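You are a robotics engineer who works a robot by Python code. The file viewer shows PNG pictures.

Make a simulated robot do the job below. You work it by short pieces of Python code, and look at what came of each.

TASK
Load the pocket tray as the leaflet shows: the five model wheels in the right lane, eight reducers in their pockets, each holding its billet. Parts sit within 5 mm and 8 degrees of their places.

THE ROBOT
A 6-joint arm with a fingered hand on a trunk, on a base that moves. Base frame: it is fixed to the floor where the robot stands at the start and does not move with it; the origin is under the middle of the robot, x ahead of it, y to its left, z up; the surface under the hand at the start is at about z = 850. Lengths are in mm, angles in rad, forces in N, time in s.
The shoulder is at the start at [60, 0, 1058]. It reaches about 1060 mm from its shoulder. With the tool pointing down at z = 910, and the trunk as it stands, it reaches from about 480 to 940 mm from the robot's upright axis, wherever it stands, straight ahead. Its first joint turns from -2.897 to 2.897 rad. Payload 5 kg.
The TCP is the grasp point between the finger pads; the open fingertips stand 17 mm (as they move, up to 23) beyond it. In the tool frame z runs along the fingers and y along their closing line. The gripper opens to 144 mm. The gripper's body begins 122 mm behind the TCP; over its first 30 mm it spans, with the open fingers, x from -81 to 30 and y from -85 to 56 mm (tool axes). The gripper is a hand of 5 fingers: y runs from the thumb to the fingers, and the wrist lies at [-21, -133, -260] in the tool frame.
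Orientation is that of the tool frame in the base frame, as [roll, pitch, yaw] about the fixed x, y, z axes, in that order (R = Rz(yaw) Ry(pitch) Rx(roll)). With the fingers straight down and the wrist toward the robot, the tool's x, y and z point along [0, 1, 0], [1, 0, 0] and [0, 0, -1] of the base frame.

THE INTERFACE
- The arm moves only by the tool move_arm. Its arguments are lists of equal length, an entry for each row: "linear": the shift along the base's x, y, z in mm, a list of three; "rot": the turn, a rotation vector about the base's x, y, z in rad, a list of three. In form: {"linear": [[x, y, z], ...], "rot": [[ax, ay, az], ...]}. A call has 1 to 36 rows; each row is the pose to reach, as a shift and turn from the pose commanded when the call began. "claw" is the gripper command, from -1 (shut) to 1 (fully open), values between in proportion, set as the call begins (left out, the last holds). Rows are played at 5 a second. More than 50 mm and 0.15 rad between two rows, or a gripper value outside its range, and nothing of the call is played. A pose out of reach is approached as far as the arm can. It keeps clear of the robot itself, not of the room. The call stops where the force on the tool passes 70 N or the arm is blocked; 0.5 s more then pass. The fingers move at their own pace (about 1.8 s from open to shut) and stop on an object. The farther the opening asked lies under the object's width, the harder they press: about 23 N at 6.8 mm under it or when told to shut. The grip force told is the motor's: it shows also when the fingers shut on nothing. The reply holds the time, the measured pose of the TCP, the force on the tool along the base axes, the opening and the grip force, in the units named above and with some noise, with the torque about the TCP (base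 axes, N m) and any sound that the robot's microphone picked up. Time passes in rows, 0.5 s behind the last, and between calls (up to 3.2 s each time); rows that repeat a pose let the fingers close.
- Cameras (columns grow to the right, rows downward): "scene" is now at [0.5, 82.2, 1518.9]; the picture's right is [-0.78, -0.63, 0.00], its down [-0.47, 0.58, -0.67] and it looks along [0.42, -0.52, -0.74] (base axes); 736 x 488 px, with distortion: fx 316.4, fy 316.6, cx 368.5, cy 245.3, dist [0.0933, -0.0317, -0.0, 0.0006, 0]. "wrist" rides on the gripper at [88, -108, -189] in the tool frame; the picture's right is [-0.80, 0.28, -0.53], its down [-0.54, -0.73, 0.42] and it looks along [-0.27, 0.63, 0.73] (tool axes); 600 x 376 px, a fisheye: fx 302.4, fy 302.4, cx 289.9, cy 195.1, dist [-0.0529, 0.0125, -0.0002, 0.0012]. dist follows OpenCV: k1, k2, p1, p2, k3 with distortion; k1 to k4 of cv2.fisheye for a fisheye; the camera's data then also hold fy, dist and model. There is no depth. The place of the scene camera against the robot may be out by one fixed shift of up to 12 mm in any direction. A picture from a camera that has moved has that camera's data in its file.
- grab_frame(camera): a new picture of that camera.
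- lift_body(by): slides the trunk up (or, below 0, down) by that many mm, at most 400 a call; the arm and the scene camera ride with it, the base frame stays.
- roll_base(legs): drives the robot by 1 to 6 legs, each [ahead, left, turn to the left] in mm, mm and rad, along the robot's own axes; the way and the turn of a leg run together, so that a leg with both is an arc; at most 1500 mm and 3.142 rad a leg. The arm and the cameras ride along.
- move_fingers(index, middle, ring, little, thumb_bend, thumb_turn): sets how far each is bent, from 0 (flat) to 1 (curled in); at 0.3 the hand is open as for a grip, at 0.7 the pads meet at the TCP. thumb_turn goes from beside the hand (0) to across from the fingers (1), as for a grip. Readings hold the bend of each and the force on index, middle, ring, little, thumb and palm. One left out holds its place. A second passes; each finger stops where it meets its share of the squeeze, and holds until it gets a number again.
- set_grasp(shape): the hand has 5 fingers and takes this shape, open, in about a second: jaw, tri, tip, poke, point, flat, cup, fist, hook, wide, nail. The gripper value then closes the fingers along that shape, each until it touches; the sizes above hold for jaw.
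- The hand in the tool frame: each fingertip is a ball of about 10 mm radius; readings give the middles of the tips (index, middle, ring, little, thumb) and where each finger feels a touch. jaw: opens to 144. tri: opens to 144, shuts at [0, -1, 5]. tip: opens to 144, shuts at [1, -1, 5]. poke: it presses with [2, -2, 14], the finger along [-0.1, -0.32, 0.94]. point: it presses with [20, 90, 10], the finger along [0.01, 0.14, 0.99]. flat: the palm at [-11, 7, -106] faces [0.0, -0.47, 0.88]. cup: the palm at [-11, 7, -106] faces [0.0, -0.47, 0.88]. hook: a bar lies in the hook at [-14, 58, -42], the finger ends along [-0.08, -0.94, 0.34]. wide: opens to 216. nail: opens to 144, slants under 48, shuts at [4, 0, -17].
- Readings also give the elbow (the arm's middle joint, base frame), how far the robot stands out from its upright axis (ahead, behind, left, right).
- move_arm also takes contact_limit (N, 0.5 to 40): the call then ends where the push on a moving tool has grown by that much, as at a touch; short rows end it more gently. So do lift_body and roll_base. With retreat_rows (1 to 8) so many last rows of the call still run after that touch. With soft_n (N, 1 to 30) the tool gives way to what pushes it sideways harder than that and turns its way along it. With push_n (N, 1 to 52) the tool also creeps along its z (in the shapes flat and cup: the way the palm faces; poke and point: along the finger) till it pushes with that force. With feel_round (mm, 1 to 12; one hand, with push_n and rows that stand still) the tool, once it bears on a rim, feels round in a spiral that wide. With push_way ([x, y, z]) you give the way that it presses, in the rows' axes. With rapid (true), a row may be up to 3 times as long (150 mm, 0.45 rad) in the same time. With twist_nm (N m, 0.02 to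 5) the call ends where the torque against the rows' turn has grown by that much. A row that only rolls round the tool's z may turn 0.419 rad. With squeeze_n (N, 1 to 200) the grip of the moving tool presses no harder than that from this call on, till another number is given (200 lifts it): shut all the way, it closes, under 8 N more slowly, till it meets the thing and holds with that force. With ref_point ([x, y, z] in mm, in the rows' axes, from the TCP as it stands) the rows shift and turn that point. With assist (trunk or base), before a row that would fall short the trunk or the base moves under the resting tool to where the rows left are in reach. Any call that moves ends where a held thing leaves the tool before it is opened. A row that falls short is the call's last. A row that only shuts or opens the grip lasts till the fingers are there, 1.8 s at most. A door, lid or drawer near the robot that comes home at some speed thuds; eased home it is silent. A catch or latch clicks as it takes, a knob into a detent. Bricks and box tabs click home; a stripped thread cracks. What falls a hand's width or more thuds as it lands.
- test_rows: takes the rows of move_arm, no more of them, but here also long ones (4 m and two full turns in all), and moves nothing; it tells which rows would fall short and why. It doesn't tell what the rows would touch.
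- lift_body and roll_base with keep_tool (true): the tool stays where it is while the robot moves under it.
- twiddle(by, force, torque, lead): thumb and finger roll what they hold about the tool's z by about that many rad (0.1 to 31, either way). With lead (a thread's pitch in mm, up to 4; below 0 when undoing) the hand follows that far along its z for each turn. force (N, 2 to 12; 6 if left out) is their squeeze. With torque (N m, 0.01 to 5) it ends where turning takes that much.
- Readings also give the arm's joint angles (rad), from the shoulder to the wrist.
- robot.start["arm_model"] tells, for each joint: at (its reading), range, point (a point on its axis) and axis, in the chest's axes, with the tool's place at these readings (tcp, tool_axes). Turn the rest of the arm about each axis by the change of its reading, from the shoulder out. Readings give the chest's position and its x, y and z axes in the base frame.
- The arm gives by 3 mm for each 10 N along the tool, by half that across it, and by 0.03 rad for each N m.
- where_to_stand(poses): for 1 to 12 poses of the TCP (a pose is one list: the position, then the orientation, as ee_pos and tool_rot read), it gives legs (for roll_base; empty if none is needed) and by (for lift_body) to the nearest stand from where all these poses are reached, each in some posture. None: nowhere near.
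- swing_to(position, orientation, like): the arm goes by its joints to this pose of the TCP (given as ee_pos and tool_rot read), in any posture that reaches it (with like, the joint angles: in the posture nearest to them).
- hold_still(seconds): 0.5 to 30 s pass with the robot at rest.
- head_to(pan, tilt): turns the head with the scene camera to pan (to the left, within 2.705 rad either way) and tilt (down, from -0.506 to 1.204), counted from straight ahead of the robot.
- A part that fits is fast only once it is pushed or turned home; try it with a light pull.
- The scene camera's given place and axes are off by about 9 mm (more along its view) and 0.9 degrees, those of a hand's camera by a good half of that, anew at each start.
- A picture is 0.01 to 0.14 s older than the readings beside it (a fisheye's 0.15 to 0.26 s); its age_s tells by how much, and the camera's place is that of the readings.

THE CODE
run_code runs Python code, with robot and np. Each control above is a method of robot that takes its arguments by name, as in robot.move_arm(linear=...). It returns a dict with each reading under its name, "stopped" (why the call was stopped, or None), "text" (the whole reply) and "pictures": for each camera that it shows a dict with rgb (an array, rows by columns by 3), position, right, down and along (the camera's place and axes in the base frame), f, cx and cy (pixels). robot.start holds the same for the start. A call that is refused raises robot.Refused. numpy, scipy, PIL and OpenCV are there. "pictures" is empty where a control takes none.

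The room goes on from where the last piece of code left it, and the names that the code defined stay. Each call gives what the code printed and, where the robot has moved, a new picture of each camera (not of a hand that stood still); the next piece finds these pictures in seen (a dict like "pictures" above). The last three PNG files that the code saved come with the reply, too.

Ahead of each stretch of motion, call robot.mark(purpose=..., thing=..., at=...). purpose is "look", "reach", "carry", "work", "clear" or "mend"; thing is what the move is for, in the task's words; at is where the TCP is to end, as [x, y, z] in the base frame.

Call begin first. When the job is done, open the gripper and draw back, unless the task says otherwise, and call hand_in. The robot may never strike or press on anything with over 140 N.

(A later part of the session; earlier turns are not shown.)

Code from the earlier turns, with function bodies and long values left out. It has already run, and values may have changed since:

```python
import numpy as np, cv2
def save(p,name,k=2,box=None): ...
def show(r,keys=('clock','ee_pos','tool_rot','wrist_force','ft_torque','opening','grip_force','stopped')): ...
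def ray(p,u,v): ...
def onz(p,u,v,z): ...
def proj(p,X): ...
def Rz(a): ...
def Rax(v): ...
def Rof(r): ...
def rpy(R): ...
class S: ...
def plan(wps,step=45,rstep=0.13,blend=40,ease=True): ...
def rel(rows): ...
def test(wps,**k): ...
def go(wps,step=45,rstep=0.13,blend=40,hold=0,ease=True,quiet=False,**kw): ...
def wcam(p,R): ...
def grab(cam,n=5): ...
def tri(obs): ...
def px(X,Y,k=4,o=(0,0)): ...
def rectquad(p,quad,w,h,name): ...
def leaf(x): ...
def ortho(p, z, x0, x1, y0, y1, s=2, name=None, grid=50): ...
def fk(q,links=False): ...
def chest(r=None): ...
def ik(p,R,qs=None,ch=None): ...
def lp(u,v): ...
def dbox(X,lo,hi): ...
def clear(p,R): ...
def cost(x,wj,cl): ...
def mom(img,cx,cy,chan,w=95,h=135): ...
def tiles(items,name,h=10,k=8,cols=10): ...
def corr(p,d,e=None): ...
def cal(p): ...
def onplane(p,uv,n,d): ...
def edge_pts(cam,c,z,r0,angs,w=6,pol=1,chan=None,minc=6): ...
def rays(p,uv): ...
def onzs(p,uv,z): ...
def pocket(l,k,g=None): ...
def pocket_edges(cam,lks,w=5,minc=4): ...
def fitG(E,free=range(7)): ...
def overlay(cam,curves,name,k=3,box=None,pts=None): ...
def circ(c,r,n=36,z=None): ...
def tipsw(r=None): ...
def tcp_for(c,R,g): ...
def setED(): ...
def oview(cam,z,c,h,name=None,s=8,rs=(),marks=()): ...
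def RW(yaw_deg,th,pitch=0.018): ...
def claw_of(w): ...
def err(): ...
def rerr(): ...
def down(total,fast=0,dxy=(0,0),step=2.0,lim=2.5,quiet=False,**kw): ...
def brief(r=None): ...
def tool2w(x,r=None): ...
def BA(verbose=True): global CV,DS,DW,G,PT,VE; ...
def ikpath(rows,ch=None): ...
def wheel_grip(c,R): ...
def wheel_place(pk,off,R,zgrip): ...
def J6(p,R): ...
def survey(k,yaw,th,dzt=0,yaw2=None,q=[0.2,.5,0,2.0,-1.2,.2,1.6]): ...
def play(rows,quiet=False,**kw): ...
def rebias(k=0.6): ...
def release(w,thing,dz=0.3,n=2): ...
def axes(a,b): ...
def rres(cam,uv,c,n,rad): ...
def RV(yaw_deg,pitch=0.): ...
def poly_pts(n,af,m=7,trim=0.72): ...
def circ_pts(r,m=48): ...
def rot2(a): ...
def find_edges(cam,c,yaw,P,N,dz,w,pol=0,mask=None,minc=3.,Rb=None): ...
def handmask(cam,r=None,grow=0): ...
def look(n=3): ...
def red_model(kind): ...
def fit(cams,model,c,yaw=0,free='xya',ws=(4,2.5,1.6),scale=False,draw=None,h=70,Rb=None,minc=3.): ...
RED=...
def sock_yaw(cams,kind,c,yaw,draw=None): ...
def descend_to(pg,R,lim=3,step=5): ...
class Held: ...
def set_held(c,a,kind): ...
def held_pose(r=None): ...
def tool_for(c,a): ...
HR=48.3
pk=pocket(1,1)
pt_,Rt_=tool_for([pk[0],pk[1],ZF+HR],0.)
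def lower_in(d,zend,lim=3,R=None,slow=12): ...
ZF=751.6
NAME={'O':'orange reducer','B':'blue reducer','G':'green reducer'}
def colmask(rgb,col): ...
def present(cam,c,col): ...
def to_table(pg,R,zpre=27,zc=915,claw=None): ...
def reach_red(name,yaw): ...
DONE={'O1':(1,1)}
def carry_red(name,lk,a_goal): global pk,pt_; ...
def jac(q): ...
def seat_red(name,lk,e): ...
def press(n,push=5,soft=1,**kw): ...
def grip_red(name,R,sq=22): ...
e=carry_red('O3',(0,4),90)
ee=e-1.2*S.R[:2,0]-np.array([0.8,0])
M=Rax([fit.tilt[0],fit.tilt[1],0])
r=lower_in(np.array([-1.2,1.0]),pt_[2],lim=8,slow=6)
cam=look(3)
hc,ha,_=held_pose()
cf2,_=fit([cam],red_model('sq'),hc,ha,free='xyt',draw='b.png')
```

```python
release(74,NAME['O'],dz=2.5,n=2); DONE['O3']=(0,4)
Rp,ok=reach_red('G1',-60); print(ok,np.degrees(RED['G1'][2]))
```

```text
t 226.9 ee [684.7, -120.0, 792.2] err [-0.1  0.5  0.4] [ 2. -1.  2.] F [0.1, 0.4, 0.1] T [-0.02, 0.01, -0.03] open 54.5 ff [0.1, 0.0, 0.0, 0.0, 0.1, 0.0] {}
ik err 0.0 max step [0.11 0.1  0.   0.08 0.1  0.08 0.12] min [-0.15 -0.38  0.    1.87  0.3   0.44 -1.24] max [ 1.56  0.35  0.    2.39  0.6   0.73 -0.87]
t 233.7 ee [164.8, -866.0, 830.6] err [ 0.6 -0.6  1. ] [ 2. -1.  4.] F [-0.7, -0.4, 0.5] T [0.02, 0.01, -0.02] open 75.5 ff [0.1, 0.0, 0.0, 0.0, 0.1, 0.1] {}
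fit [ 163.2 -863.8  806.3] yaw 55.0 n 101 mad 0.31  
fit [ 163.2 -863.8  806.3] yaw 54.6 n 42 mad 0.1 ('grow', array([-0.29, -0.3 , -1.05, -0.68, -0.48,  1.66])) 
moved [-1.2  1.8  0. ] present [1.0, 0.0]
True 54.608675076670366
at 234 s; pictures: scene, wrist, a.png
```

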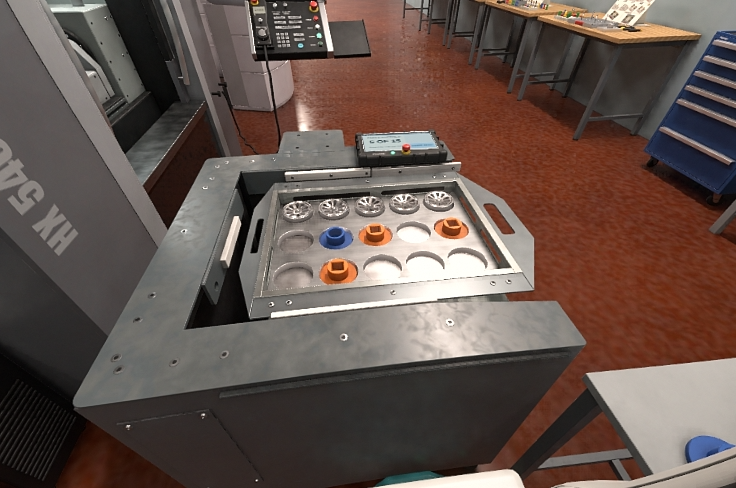

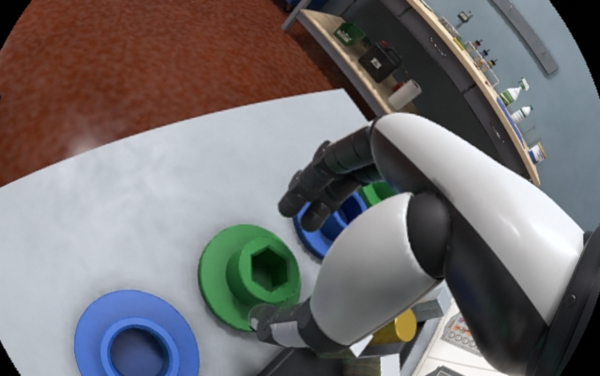

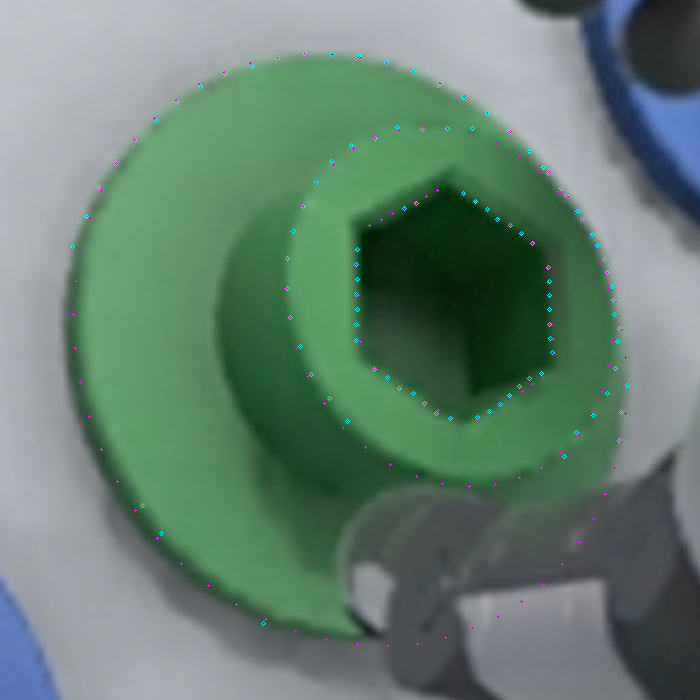

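```python
def hover_check(lk,others):
    cam=look(3); hc,ha,_=held_pose()
    cf,_=fit([cam],red_model(Held.kind),hc,ha,free='xyt'); M=Rax([fit.tilt[0],fit.tilt[1],0]); b=cf+M@[0,0,-HR+4]
    print('by arm',(hc-pk)[:2].round(1),'bottom by cam',(b-pk).round(1))
    for o in [lk]+others:
        p=pocket(*o)+[0.3,0,0]
        try:
            c,_=fit([cam],[(*circ_pts(54.6,72),0,0)],p,0,free='xy',ws=(2.5,1.6),draw='b.png' if o==lk else None); print(o,(c-p)[:2].round(1))
        except Exception as ex: print(o,ex)
    oview(cam,775,pk,75,'a.png',s=7,rs=(54.6,))
    return cam
grip_red('G1',Rp)
e=carry_red('G1',(0,3),120); print(e)
cam=hover_check((0,3),[(0,5),(0,2)])
```

```text
t 235.4 ee [161.8, -863.7, 799.5] err [-1.3 -0.2 -1.1] [ 2. -1.  6.] F [0.1, 0.2, 0.3] T [-0.01, 0.02, -0.02] open 75.5 ff [0.0, 0.0, 0.1, 0.0, 0.0, 0.0] {}
t 237.1 ee [161.9, -863.8, 799.5] err [-1.2 -0.3 -1.1] [ 3. -3.  4.] F [0.3, 0.5, -0.2] T [-0.02, -0.02, -0.01] open 49.8 ff [8.6, 10.4, 0.1, 0.0, 19.5, 0.1] {'mean force': [0.04, 0.0, -0.05]}
[[10.8, 27.4, 5.1], [-10.4, 28.2, 5.0], None, None, [0.1, -28.2, 4.3]]
fit [ 161.3 -863.6  806.3] yaw 54.6 n 69 mad 0.33  
fit [ 161.3 -863.6  806.3] yaw 54.7 n 35 mad 0.13 ('grow', array([-0.2 , -0.51, -0.88, -0.82,  0.  ,  1.74])) 
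in hand [-0.4 -0.5 -6.8]
ik err 0.0 max step [0.1  0.09 0.   0.06 0.14 0.07 0.12] min [-0.01 -0.3   0.    1.92  0.05  0.32 -1.33] max [ 1.56  0.28  0.    2.3   0.7   0.68 -0.34]
t 244.0 ee [685.1, -246.2, 821.9] err [-0.6  0.8 -0.6] [-1. -2.  2.] F [-0.4, 0.2, -1.9] T [0.02, -0.02, -0.01] open 48.6 ff [9.6, 10.0, 0.1, 0.0, 18.5, 0.0] {}
fit [ 682.8 -248.6  828.7] yaw 120.1 n 61 mad 0.26  
fit [ 682.8 -248.6  828.7] yaw 119.8 n 31 mad 0.1 ('grow', array([-0.44, -0.36,  1.38,  2.23,  2.84, -0.8 ])) 
by arm [-0.6  0.8] by camera [-2.4 -1.2] yaw [120.1 119.8]
[-1.47899388 -0.17933771]
fit [ 682.4 -248.6  828.7] yaw 120.1 n 64 mad 0.3  ('tilt', array([2. , 1.5]))
by arm [-0.6  0.8] bottom by cam [-4.   0.4  9.5]
fit [ 682.9 -247.8  775. ] yaw 0.0 n 33 mad 0.25  
(0, 3) [-2.3 -0.3]
fit [683.8   1.9 775. ] yaw 0.0 n 58 mad 0.34  
(0, 5) [-1.2  2.1]
fit [ 684.  -369.1  775. ] yaw 0.0 n 4 mad 0.04  
(0, 2) [-1.3  2. ]
at 244 s; pictures: scene, wrist, b.png, a.png
```

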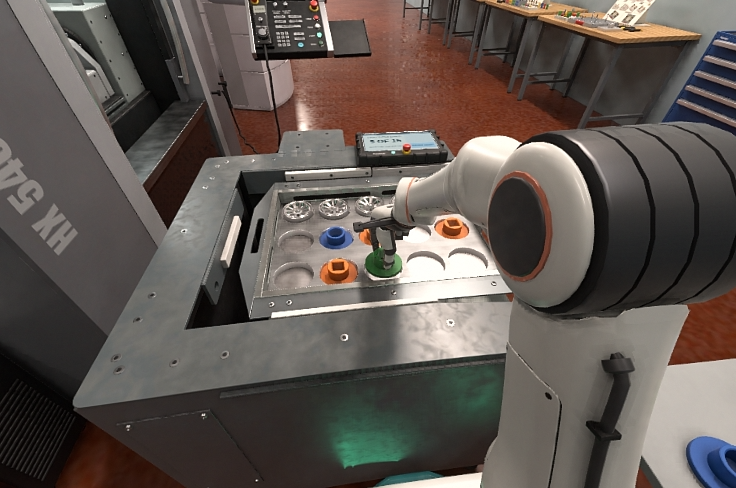

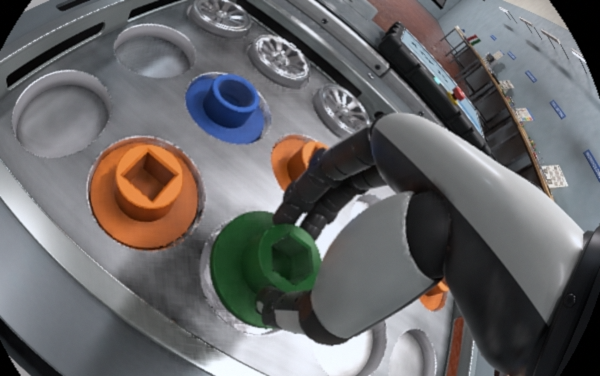

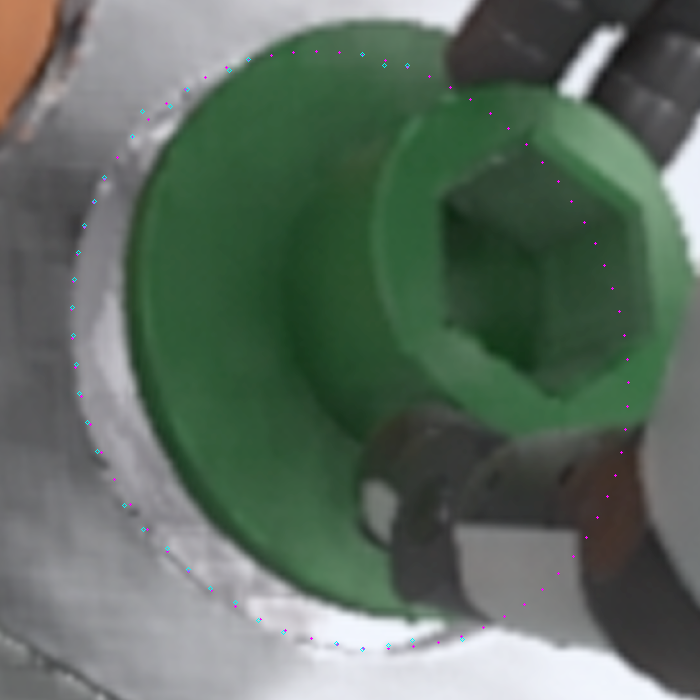

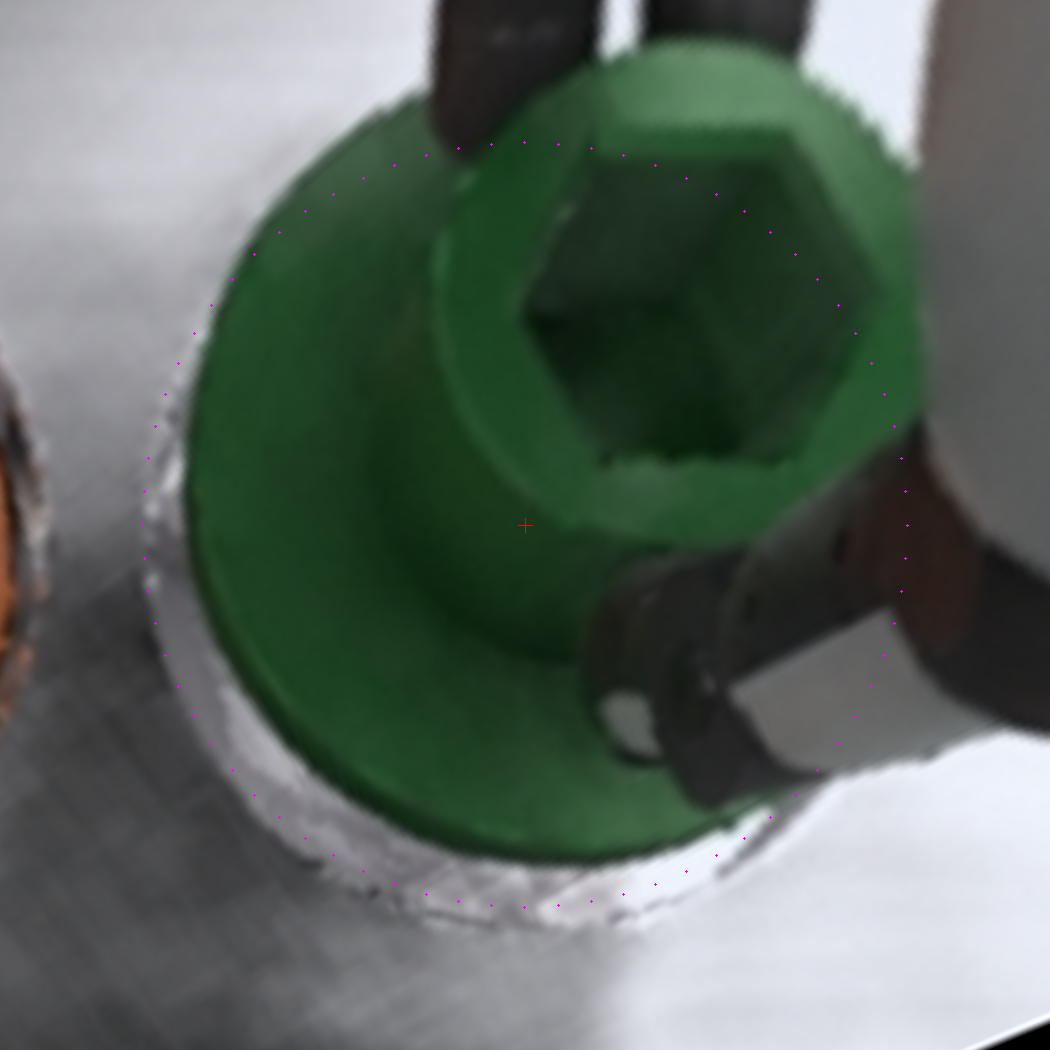

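```python
r=lower_in(np.array([0.2,1.0]),pt_[2],lim=6,slow=8)
print('in pocket',(held_pose()[0]-pk).round(1),np.degrees(held_pose()[1]).round(1))
if abs(r['ee_pos'][2]-pt_[2])<2.5:
    release(74,NAME['G'],dz=2.0,n=2); DONE['G1']=(0,3)
    Rp,ok=reach_red('G2',-75); print(ok,np.degrees(RED['G2'][2]))
else:
    cam=hover_check((0,3),[])
```

```text
touch in row 6 of 11
t 245.7 ee [684.5, -245.5, 813.2] err [-1.4  0.5  0. ] [-3. -2.  4.] F [-1.9, 0.3, -1.8] T [0.01, 0.01, 0.02] open 48.2 ff [10.0, 9.8, 0.1, 0.1, 19.4, 0.1] {}
above goal 20.1
in pocket [-1.2  1.5 45. ] 120.2
fit [ 683.7 -248.2  820. ] yaw 120.2 n 61 mad 0.29  ('tilt', array([ 0.8, -0.1]))
by arm [-1.2  1.5] bottom by cam [-1.4 -0.1  0.7]
fit [ 685.2 -248.5  775. ] yaw 0.0 n 36 mad 0.36  
(0, 3) [ 0. -1.]
at 246 s; pictures: scene, wrist, b.png, a.png
```

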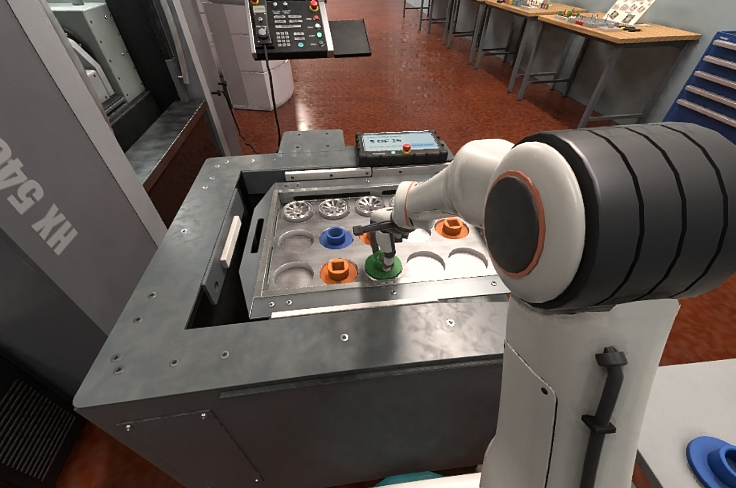

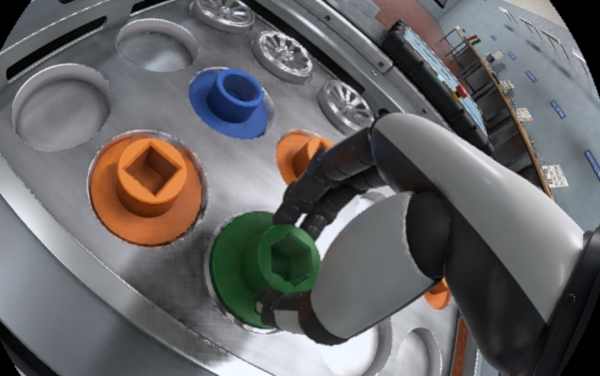

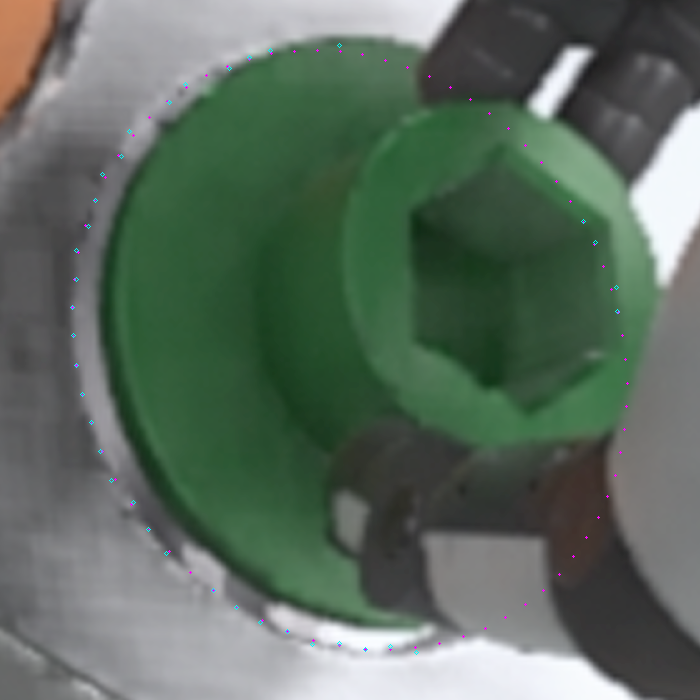

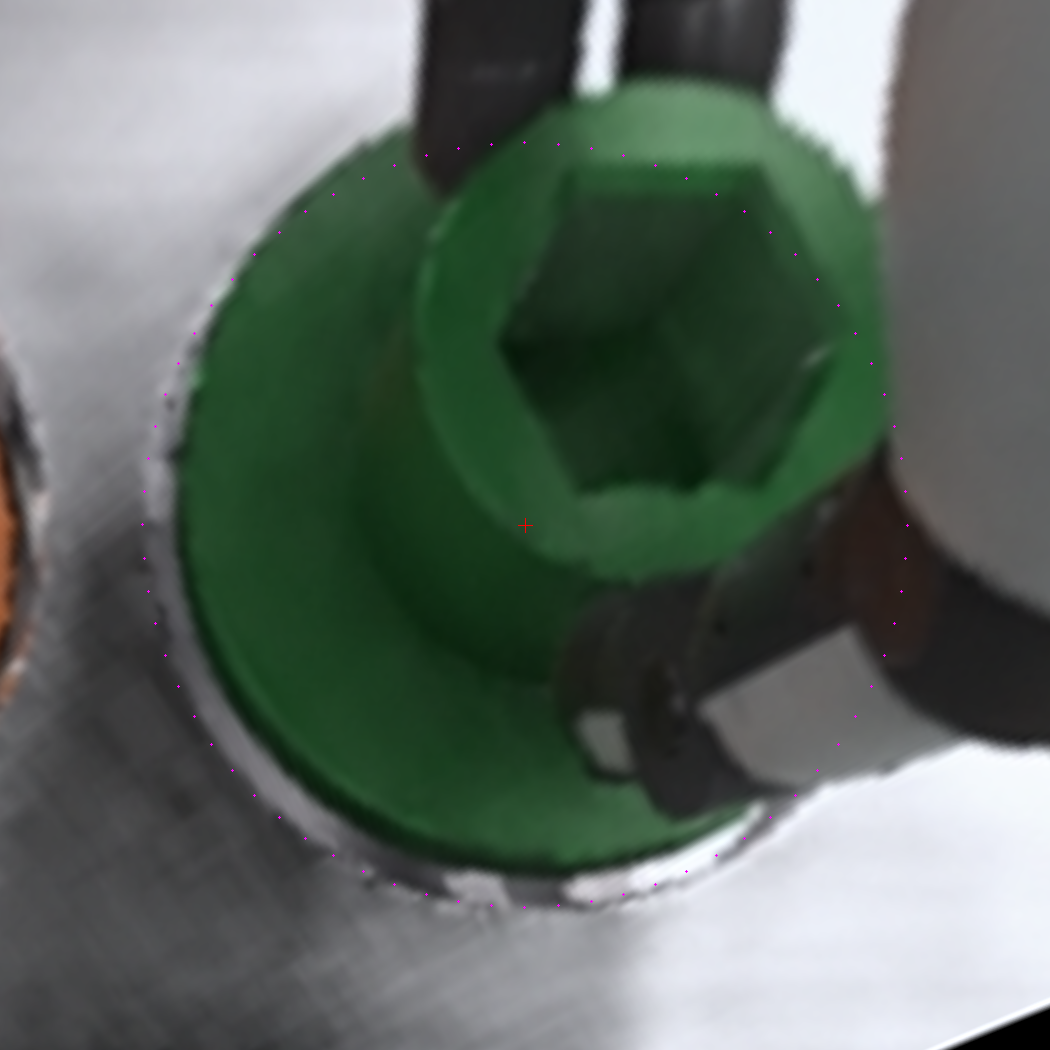

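```python
r=lower_in(np.array([-1.0,1.4])+err()[:2]*0.5,pt_[2],lim=8,slow=6)
print('in pocket',(held_pose()[0]-pk).round(1),np.degrees(held_pose()[1]).round(1))
if abs(r['ee_pos'][2]-pt_[2])<2.5:
    release(74,NAME['G'],dz=2.0,n=2); DONE['G1']=(0,3)
    Rp,ok=reach_red('G2',-75); print(ok,np.degrees(RED['G2'][2]))
else:
    cam=hover_check((0,3),[])
```

```text
touch in row 9 of 9
t 248.3 ee [683.6, -244.2, 792.5] err [-0.6  0.2  0. ] [-4. -3.  5.] F [0.2, -0.2, 0.5] T [-0.02, 0.01, -0.01] open 48.2 ff [9.9, 10.7, 0.0, 0.0, 19.4, 0.1] {}
above goal -0.6
in pocket [-2.1  2.8 24.3] 120.3
t 249.1 ee [683.1, -244.3, 794.6] err [-1.1  0.1  0.1] [-3. -2.  5.] F [0.3, -0.6, -0.3] T [-0.03, 0.0, -0.02] open 54.6 ff [0.0, 0.1, 0.0, 0.0, 0.0, 0.0] {}
ik err 0.0 max step [0.09 0.13 0.   0.18 0.09 0.08 0.15] min [-0.01 -0.1   0.    0.76 -0.07  0.3  -0.97] max [ 1.53  0.98  0.    2.15  0.35  0.92 -0.37]
t 256.4 ee [155.2, -1129.6, 829.7] err [0.7 0.8 0.1] [-5. -4. -1.] F [-0.1, -0.1, -0.4] T [0.01, 0.02, -0.01] open 76.0 ff [0.1, 0.1, 0.0, 0.0, 0.1, 0.0] {}
fit [  153.7 -1131.9   806.3] yaw 56.4 n 107 mad 0.24  
fit [  153.7 -1131.9   806.3] yaw 56.0 n 41 mad 0.05 ('grow', array([-0.09, -0.04, -0.41, -0.53, -0.48,  1.08])) 
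moved [-0.8 -1.2  0. ] present [1.0, 0.0]
True 56.0362332916973
at 256 s; pictures: scene, wrist, a.png
```

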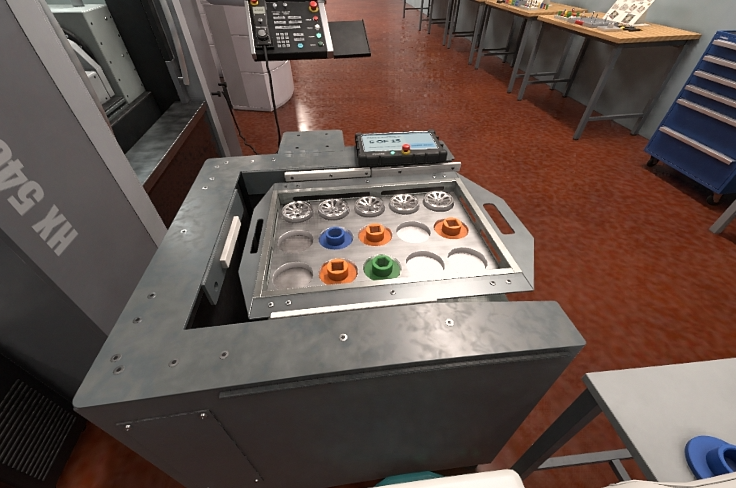

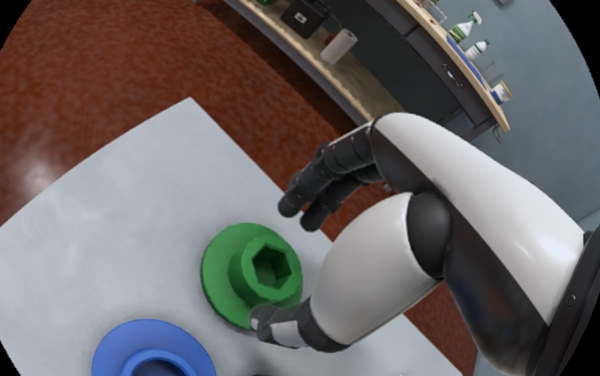

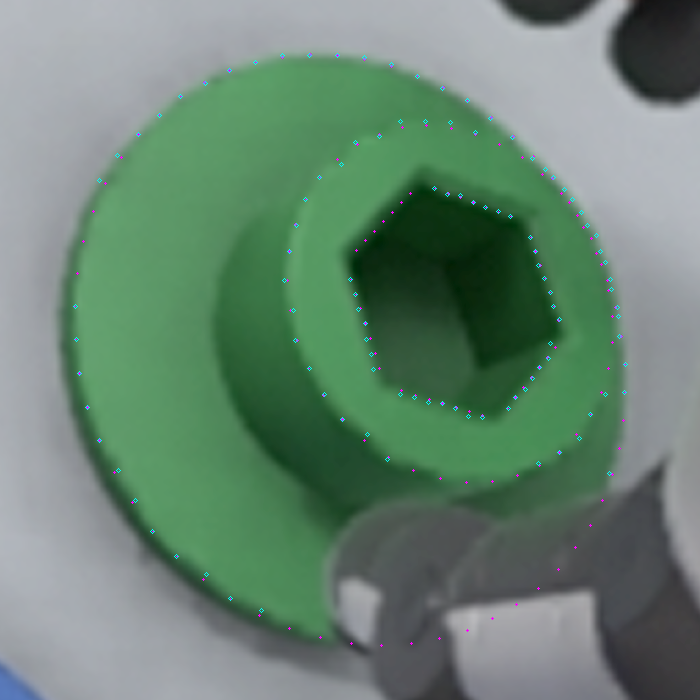

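```python
BIAS=np.array([2.7,-1.3,0])
def carry_red(name,lk,a_goal):
    global pt_,pk,pkb
    pk=pocket(*lk)+[0.3,0,0]; pt_,Rt_=tool_for([pk[0],pk[1],ZF+HR],np.radians(a_goal))
    b=Rt_@BIAS; b[2]=0; pt_=pt_+b; pkb=pk+b
    robot.mark(purpose="carry",thing=NAME[name[0]],at=pt_.round().tolist())
    hov=pt_+[0,0,775-ZF+5]; p0=S.p.copy(); d=hov[:2]-p0[:2]; d/=np.linalg.norm(d)
    rows=plan([(p0+[0,0,60],S.R),(np.r_[p0[:2]+d*70,925],S.R),(np.r_[hov[:2]-d*90,925],Rt_),(np.r_[hov[:2],885],Rt_),(hov+[0,0,14],Rt_)],step=42,blend=40)
    rows=[(p0+[0,0,4],S.R)]+rows+[(hov+[0,0,7],Rt_),(hov+[0,0,2],Rt_),(hov,Rt_),(hov,Rt_)]
    Q=ikpath(rows); assert np.abs(Q[:,5]).min()>0.12
    r=play(rows); assert r['opening']>45
    cam=look(3); hc,ha,_=held_pose()
    cf,_=fit([cam],red_model(Held.kind),hc,ha,free='xy')
    ya=sock_yaw([cam],Held.kind,cf,ha) if Held.kind!='rd' else ha
    print('bias',b.round(1),'by arm',(hc-pk)[:2].round(1),'by camera',(cf-pk)[:2].round(1),'yaw',np.degrees([ha,ya]).round(1))
    oview(cam,775,pk,75,'a.png',s=7,rs=(54.6,))
    return hc[:2]-pkb[:2]
grip_red('G2',Rp)
e=carry_red('G2',(1,2),120); print(e)
```

```text
t 258.1 ee [152.8, -1128.1, 800.8] err [-0.8  3.5  0.2] [-5. -4. -1.] F [-0.2, -0.9, -0.3] T [0.0, -0.02, 0.01] open 76.0 ff [0.0, 0.0, 0.0, 0.1, 0.1, 0.0] {}
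t 259.8 ee [154.4, -1129.2, 800.9] err [0.8 2.4 0.3] [-5. -4. -1.] F [0.7, 0.1, 0.2] T [0.01, -0.02, 0.0] open 50.2 ff [7.9, 10.3, 0.0, 0.0, 19.1, 0.0] {'mean force': [0.06, -0.03, 0.03]}
[[9.5, 26.5, 4.6], [-11.1, 26.8, 4.9], None, None, [-1.2, -29.2, 3.7]]
fit [  152.1 -1127.6   806.3] yaw 56.0 n 72 mad 0.28  
fit [  152.1 -1127.6   806.3] yaw 55.9 n 39 mad 0.04 ('grow', array([-0.22, -0.49, -0.67, -0.66, -0.55,  1.01])) 
in hand [-1.8 -2.1 -5.4]
ik err 0.0 max step [0.07 0.1  0.   0.13 0.06 0.07 0.09] min [ 0.12  0.17  0.    0.79 -0.23  0.52 -0.56] max [ 1.53  1.    0.    1.81  0.07  0.92 -0.  ]
t 267.6 ee [829.5, -367.7, 822.9] err [-1.7 -1.   0. ] [ 1. -4.  3.] F [-0.6, -0.2, -2.5] T [0.01, 0.0, -0.02] open 48.9 ff [9.0, 10.8, 0.0, 0.1, 19.5, 0.0] {}
fit [ 828.2 -368.3  828.3] yaw 120.2 n 67 mad 0.38  
fit [ 828.2 -368.3  828.3] yaw 121.8 n 29 mad 0.14 ('grow', array([-0.03,  0.02,  1.92, -0.56, -0.2 ,  0.87])) 
bias [-0.8  2.9  0. ] by arm [-2.5  1.9] by camera [-1.3  2.7] yaw [120.2 121.8]
[-1.73241898 -1.02852755]
at 268 s; pictures: scene, wrist, b.png, a.png
```

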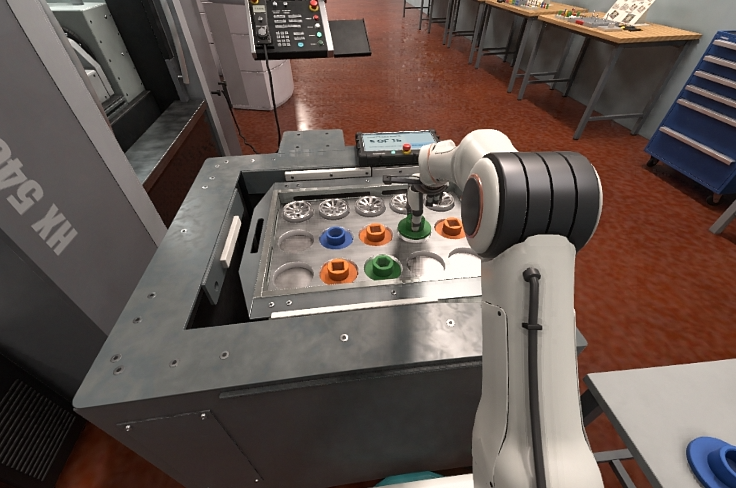

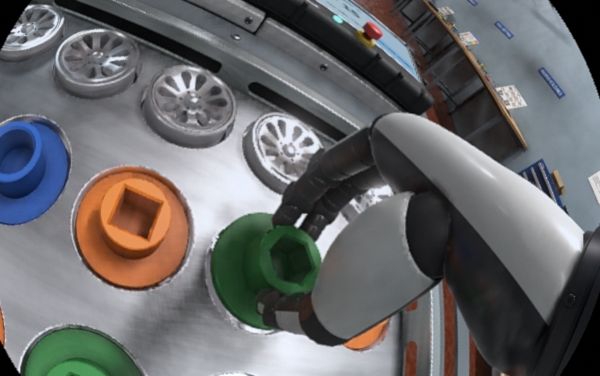

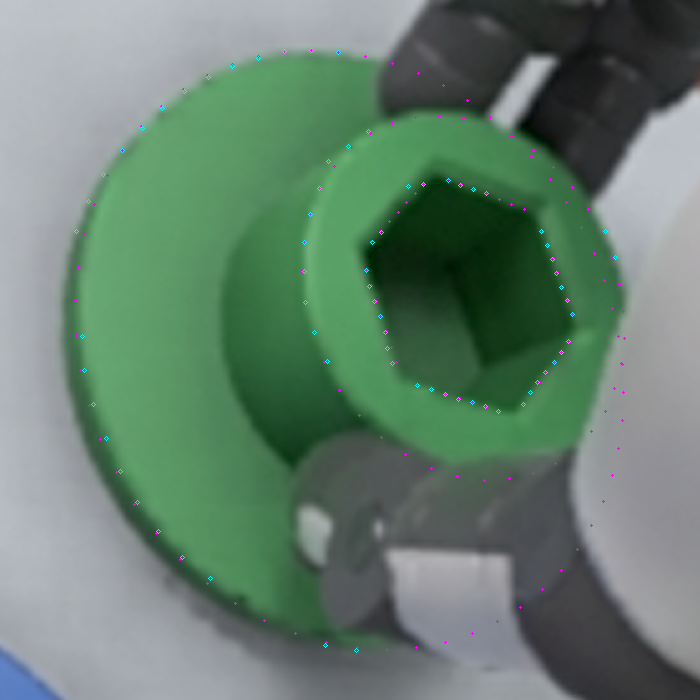

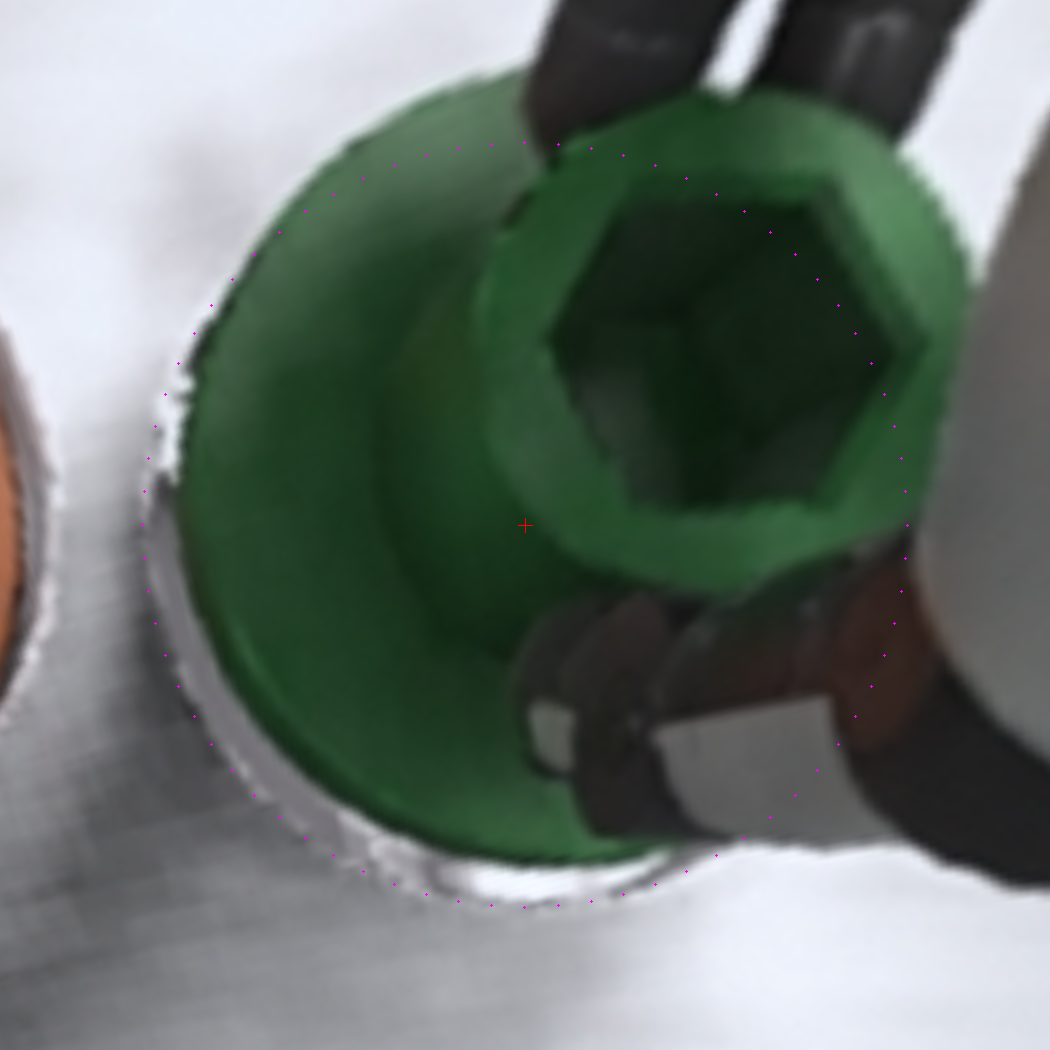

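```python
r=lower_in(np.array([0.0,0.5]),pt_[2],lim=6,slow=8)
print('in pocket',(held_pose()[0]-pk).round(1),np.degrees(held_pose()[1]).round(1))
if abs(r['ee_pos'][2]-pt_[2])<2.5:
    release(74,NAME['G'],dz=2.0,n=2); DONE['G2']=(1,2)
    Rp,ok=reach_red('B3',-60); print(ok)
else:
    cam=hover_check((1,2),[])
```

```text
touch in row 11 of 11
t 270.6 ee [829.5, -366.0, 794.5] err [-1.7  0.2  0. ] [ 0. -4.  3.] F [0.2, -0.3, -1.3] T [-0.04, 0.01, -0.01] open 49.0 ff [10.5, 11.2, 0.0, 0.0, 20.3, 0.1] {}
above goal 0.0
in pocket [-2.5  3.6 24.9] 120.2
t 271.4 ee [830.3, -366.2, 796.5] err [-0.9 -0.   0. ] [ 0. -4.  5.] F [-0.8, -0.2, 0.5] T [0.01, -0.02, -0.03] open 55.1 ff [0.0, 0.0, 0.0, 0.0, 0.0, 0.0] {}
ik err 0.0 max step [0.08 0.08 0.   0.08 0.07 0.06 0.12] min [ 0.13  0.08  0.    1.41 -0.21  0.52 -1.09] max [ 1.56  0.63  0.    1.94  0.39  0.75 -0.01]
t 278.2 ee [162.6, -993.5, 827.5] err [-1.8  1.3 -2.1] [ 1. -4.  2.] F [-0.6, 0.6, 0.0] T [0.01, -0.02, -0.01] open 75.6 ff [0.0, 0.0, 0.1, 0.1, 0.0, 0.0] {}
fit [ 163.2 -995.2  806.3] yaw 0.0 n 100 mad 0.44  
moved [-1.4 -0.2  0. ] present [1.0, 0.0]
True
at 278 s; pictures: scene, wrist, a.png
```

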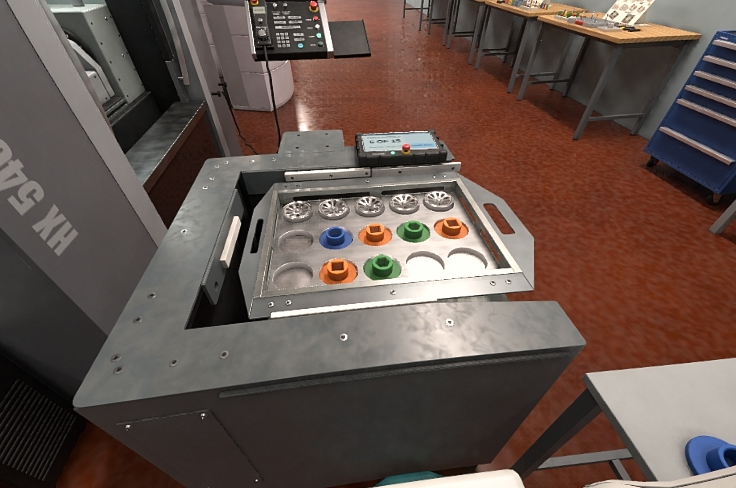

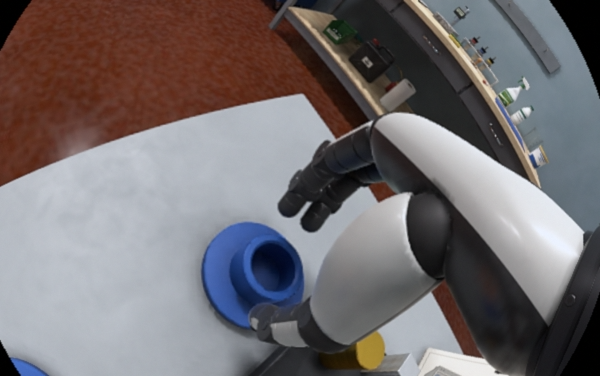

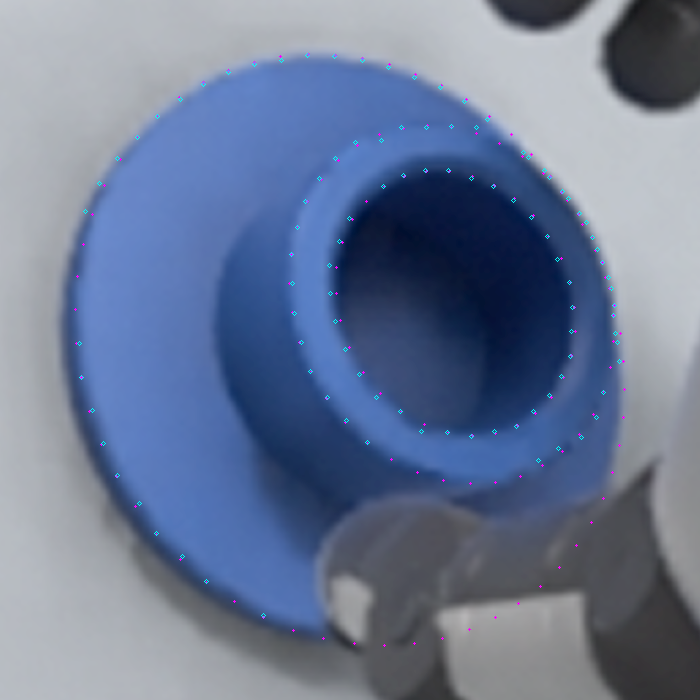

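```python
BIAS=np.array([3.0,-1.8,0])
grip_red('B3',Rp)
e=carry_red('B3',(0,2),55); print(e)
```

```text
t 279.8 ee [164.2, -993.3, 800.2] err [ 1.2  1.7 -0.4] [ 0. -2.  2.] F [1.2, 0.1, -0.2] T [0.01, 0.02, 0.0] open 75.6 ff [0.0, 0.1, 0.1, 0.0, 0.1, 0.0] {}
t 281.7 ee [164.2, -993.4, 800.2] err [ 1.2  1.6 -0.4] [-1. -3.  2.] F [-0.2, -0.3, -0.1] T [-0.06, -0.03, 0.01] open 49.4 ff [8.8, 10.6, 0.0, 0.0, 19.0, 0.0] {'mean force': [0.23, -0.03, 0.02]}
[[11.1, 27.1, 5.9], [-11.5, 27.8, 5.4], None, None, [-0.6, -27.5, 4.5]]
fit [ 160.9 -995.   806.3] yaw 0.0 n 52 mad 0.36  
in hand [-3.7 -0.2 -6.1]
ik err 0.0 max step [0.08 0.08 0.   0.08 0.08 0.07 0.13] min [ 0.19 -0.07  0.    1.47  0.06  0.32 -1.13] max [ 1.56  0.61  0.    2.09  0.45  0.76 -0.36]
t 288.4 ee [683.0, -364.9, 822.1] err [-1.3 -0.6 -0.1] [ 2. -0. -4.] F [0.1, 0.0, -1.8] T [0.0, 0.01, 0.02] open 49.4 ff [8.0, 10.7, 0.0, 0.0, 18.9, 0.1] {}
fit [ 682.  -365.7  828.2] yaw 54.8 n 50 mad 0.4  
bias [-1.5  3.1  0. ] by arm [-2.9  2.5] by camera [-3.3  5.4] yaw [54.8 54.8]
[-1.35294288 -0.63183424]
at 288 s; pictures: scene, wrist, b.png, a.png
```

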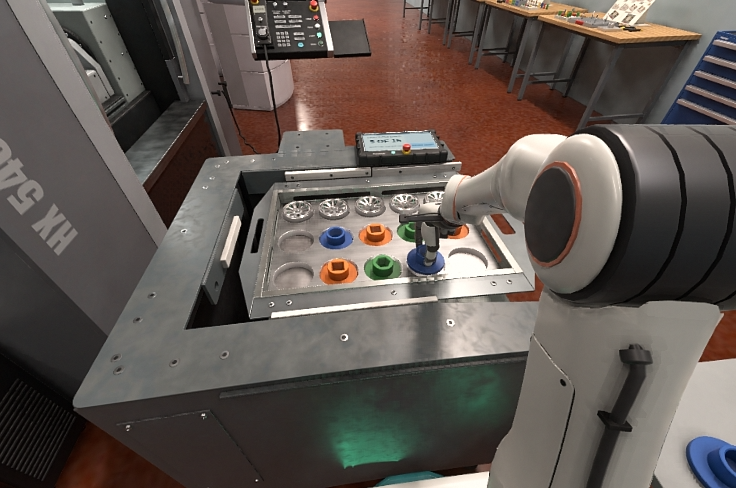

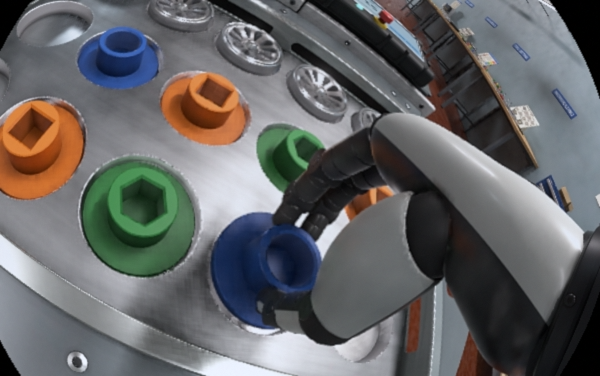

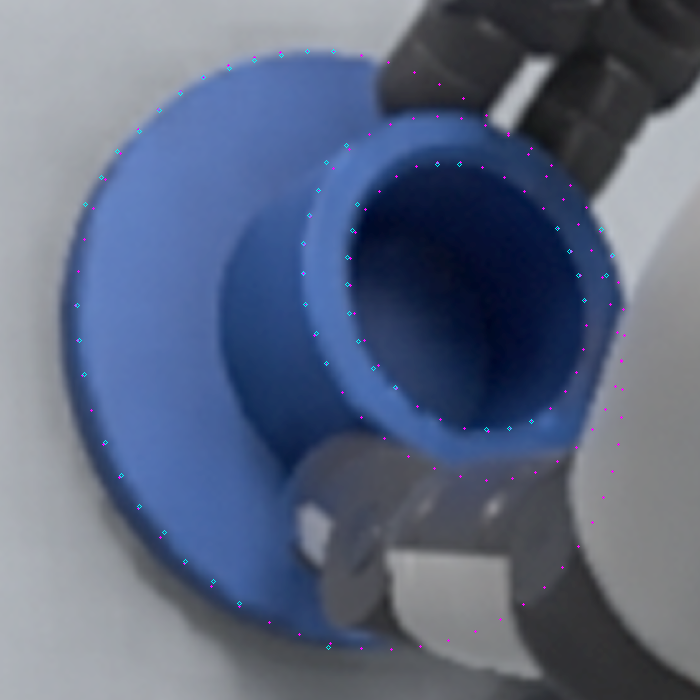

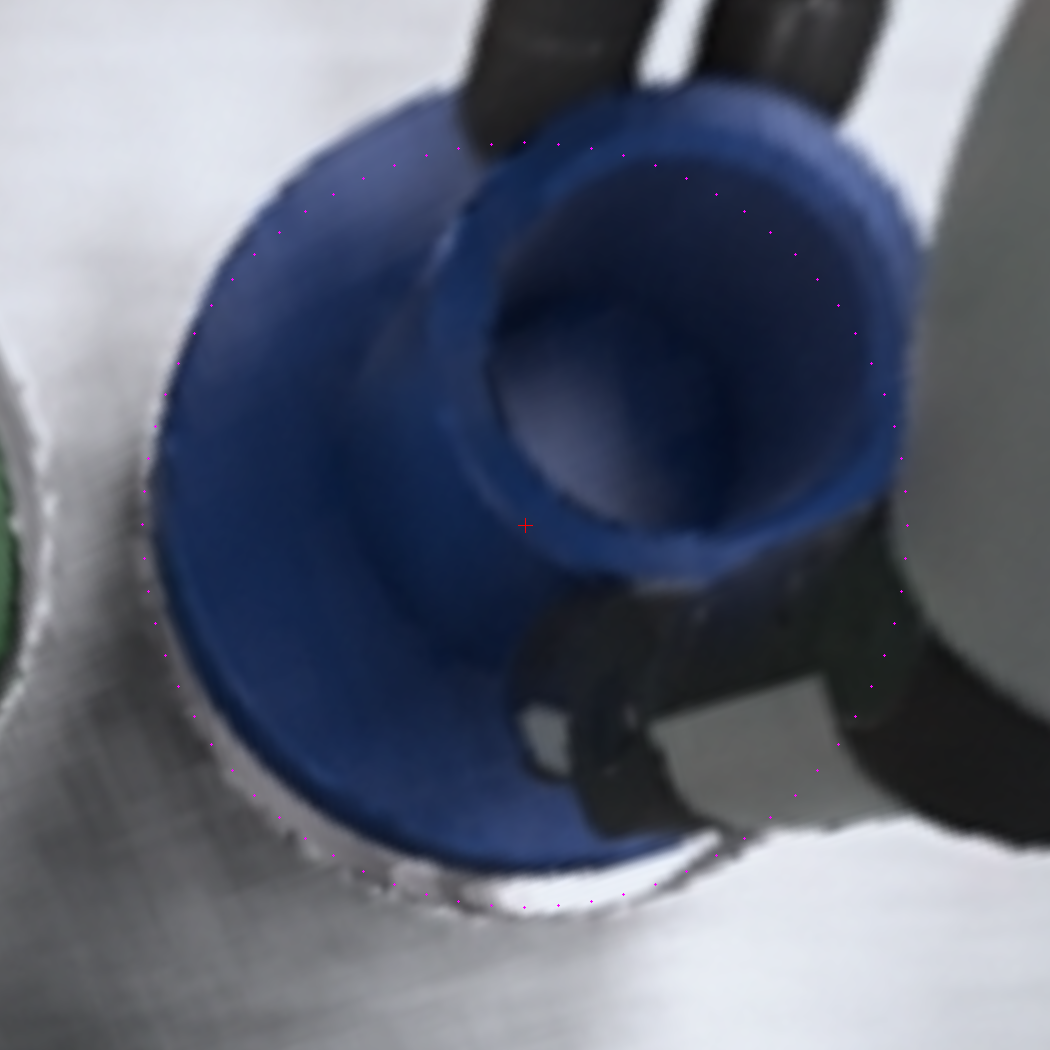

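```python
r=lower_in(np.array([-0.3,-2.4]),pt_[2],lim=6,slow=8)
print('in pocket',(held_pose()[0]-pk).round(1),np.degrees(held_pose()[1]).round(1))
if abs(r['ee_pos'][2]-pt_[2])<2.5:
    release(74,NAME['B'],dz=2.0,n=2); DONE['B3']=(0,2)
    Rp,ok=reach_red('B2',-55); print(ok)
else:
    cam=hover_check((0,2),[])
```

```text
touch in row 11 of 11
t 291.2 ee [683.6, -365.3, 794.2] err [-0.4  1.4  0. ] [ 2.  1. -4.] F [0.7, -0.5, 0.9] T [0.01, 0.1, 0.04] open 49.4 ff [8.8, 11.2, 0.1, 0.1, 18.8, 0.0] {}
above goal 0.4
in pocket [-2.3  2.1 25.3] 54.8
t 292.0 ee [683.9, -365.5, 793.7] err [-0.1  1.2 -2.5] [ 2. -0. -4.] F [0.2, 0.9, 0.1] T [0.04, 0.01, 0.0] open 55.1 ff [0.0, 0.1, 0.1, 0.0, 0.0, 0.1] {}
ik err 0.0 max step [0.11 0.09 0.   0.07 0.12 0.09 0.2 ] min [ 0.2  -0.36  0.    1.96  0.16  0.31 -1.49] max [ 1.58  0.28  0.    2.38  0.74  0.65 -0.43]
t 297.6 ee [165.3, -734.4, 827.4] err [ 0.8  1.3 -2.2] [-2. -7.  4.] F [-0.4, 0.3, 0.6] T [-0.01, -0.01, -0.04] open 76.1 ff [0.0, 0.0, 0.0, 0.1, 0.0, 0.0] {}
fit [ 163.3 -735.5  806.3] yaw 0.0 n 95 mad 0.39  
moved [-1.3  0.4  0. ] present [1.0, 0.0]
True
at 298 s; pictures: scene, wrist, a.png
```

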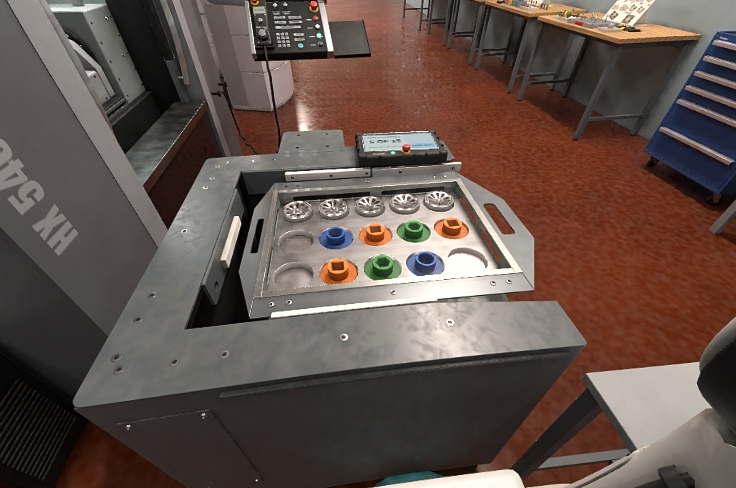

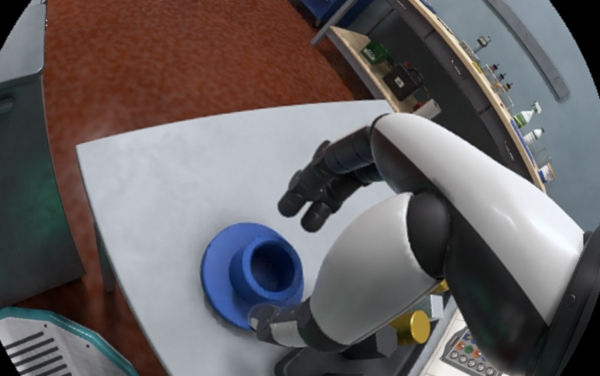

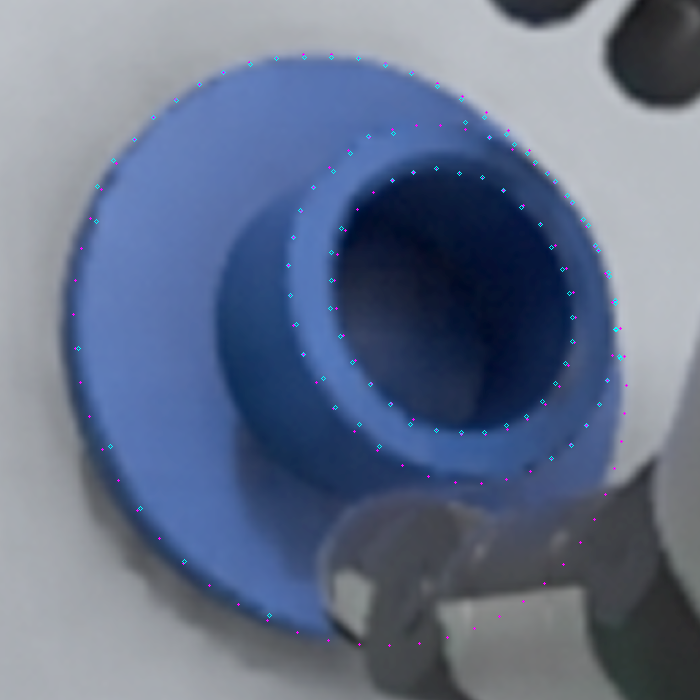

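```python
grip_red('B2',Rp)
Held.rel[:2]=0.4*Held.rel[:2]+0.6*np.array([-0.9,-0.9])
e=carry_red('B2',(0,1),45); print(e)
```

```text
t 299.3 ee [161.7, -735.9, 800.3] err [-1.5 -0.6 -0.3] [-2. -7.  4.] F [-0.7, 0.1, -0.8] T [0.02, -0.01, 0.0] open 76.1 ff [0.0, 0.0, 0.0, 0.0, 0.1, 0.1] {}
t 301.2 ee [161.9, -736.0, 800.4] err [-1.3 -0.7 -0.2] [-5. -6.  3.] F [0.6, -0.9, 0.1] T [-0.05, -0.03, 0.01] open 49.6 ff [9.5, 10.0, 0.1, 0.0, 18.8, 0.1] {'mean force': [-0.14, 0.01, 0.09]}
[[11.1, 27.5, 6.2], [-10.1, 27.9, 4.6], None, None, [-1.1, -27.6, 3.9]]
fit [ 161.4 -736.7  806.3] yaw 0.0 n 56 mad 0.33  
in hand [-0.8  0.3 -5.9]
ik err 0.0 max step [0.1  0.08 0.   0.08 0.18 0.08 0.19] min [ 0.41 -0.28  0.    1.8   0.22  0.4  -1.61] max [ 1.58  0.36  0.    2.35  0.87  0.68 -0.65]
t 306.8 ee [684.8, -489.7, 820.4] err [ 0.1  0.9 -2. ] [ 4. -6. -0.] F [0.7, 0.3, -1.6] T [0.01, -0.02, 0.01] open 49.2 ff [9.1, 8.7, 0.1, 0.0, 17.9, 0.1] {}
fit [ 683.8 -489.9  826.3] yaw 45.0 n 49 mad 0.35  
bias [-1.3  3.3  0. ] by arm [-1.2  4.1] by camera [-1.6  4.8] yaw [45. 45.]
[0.04219336 0.87267674]
at 307 s; pictures: scene, wrist, b.png, a.png
```

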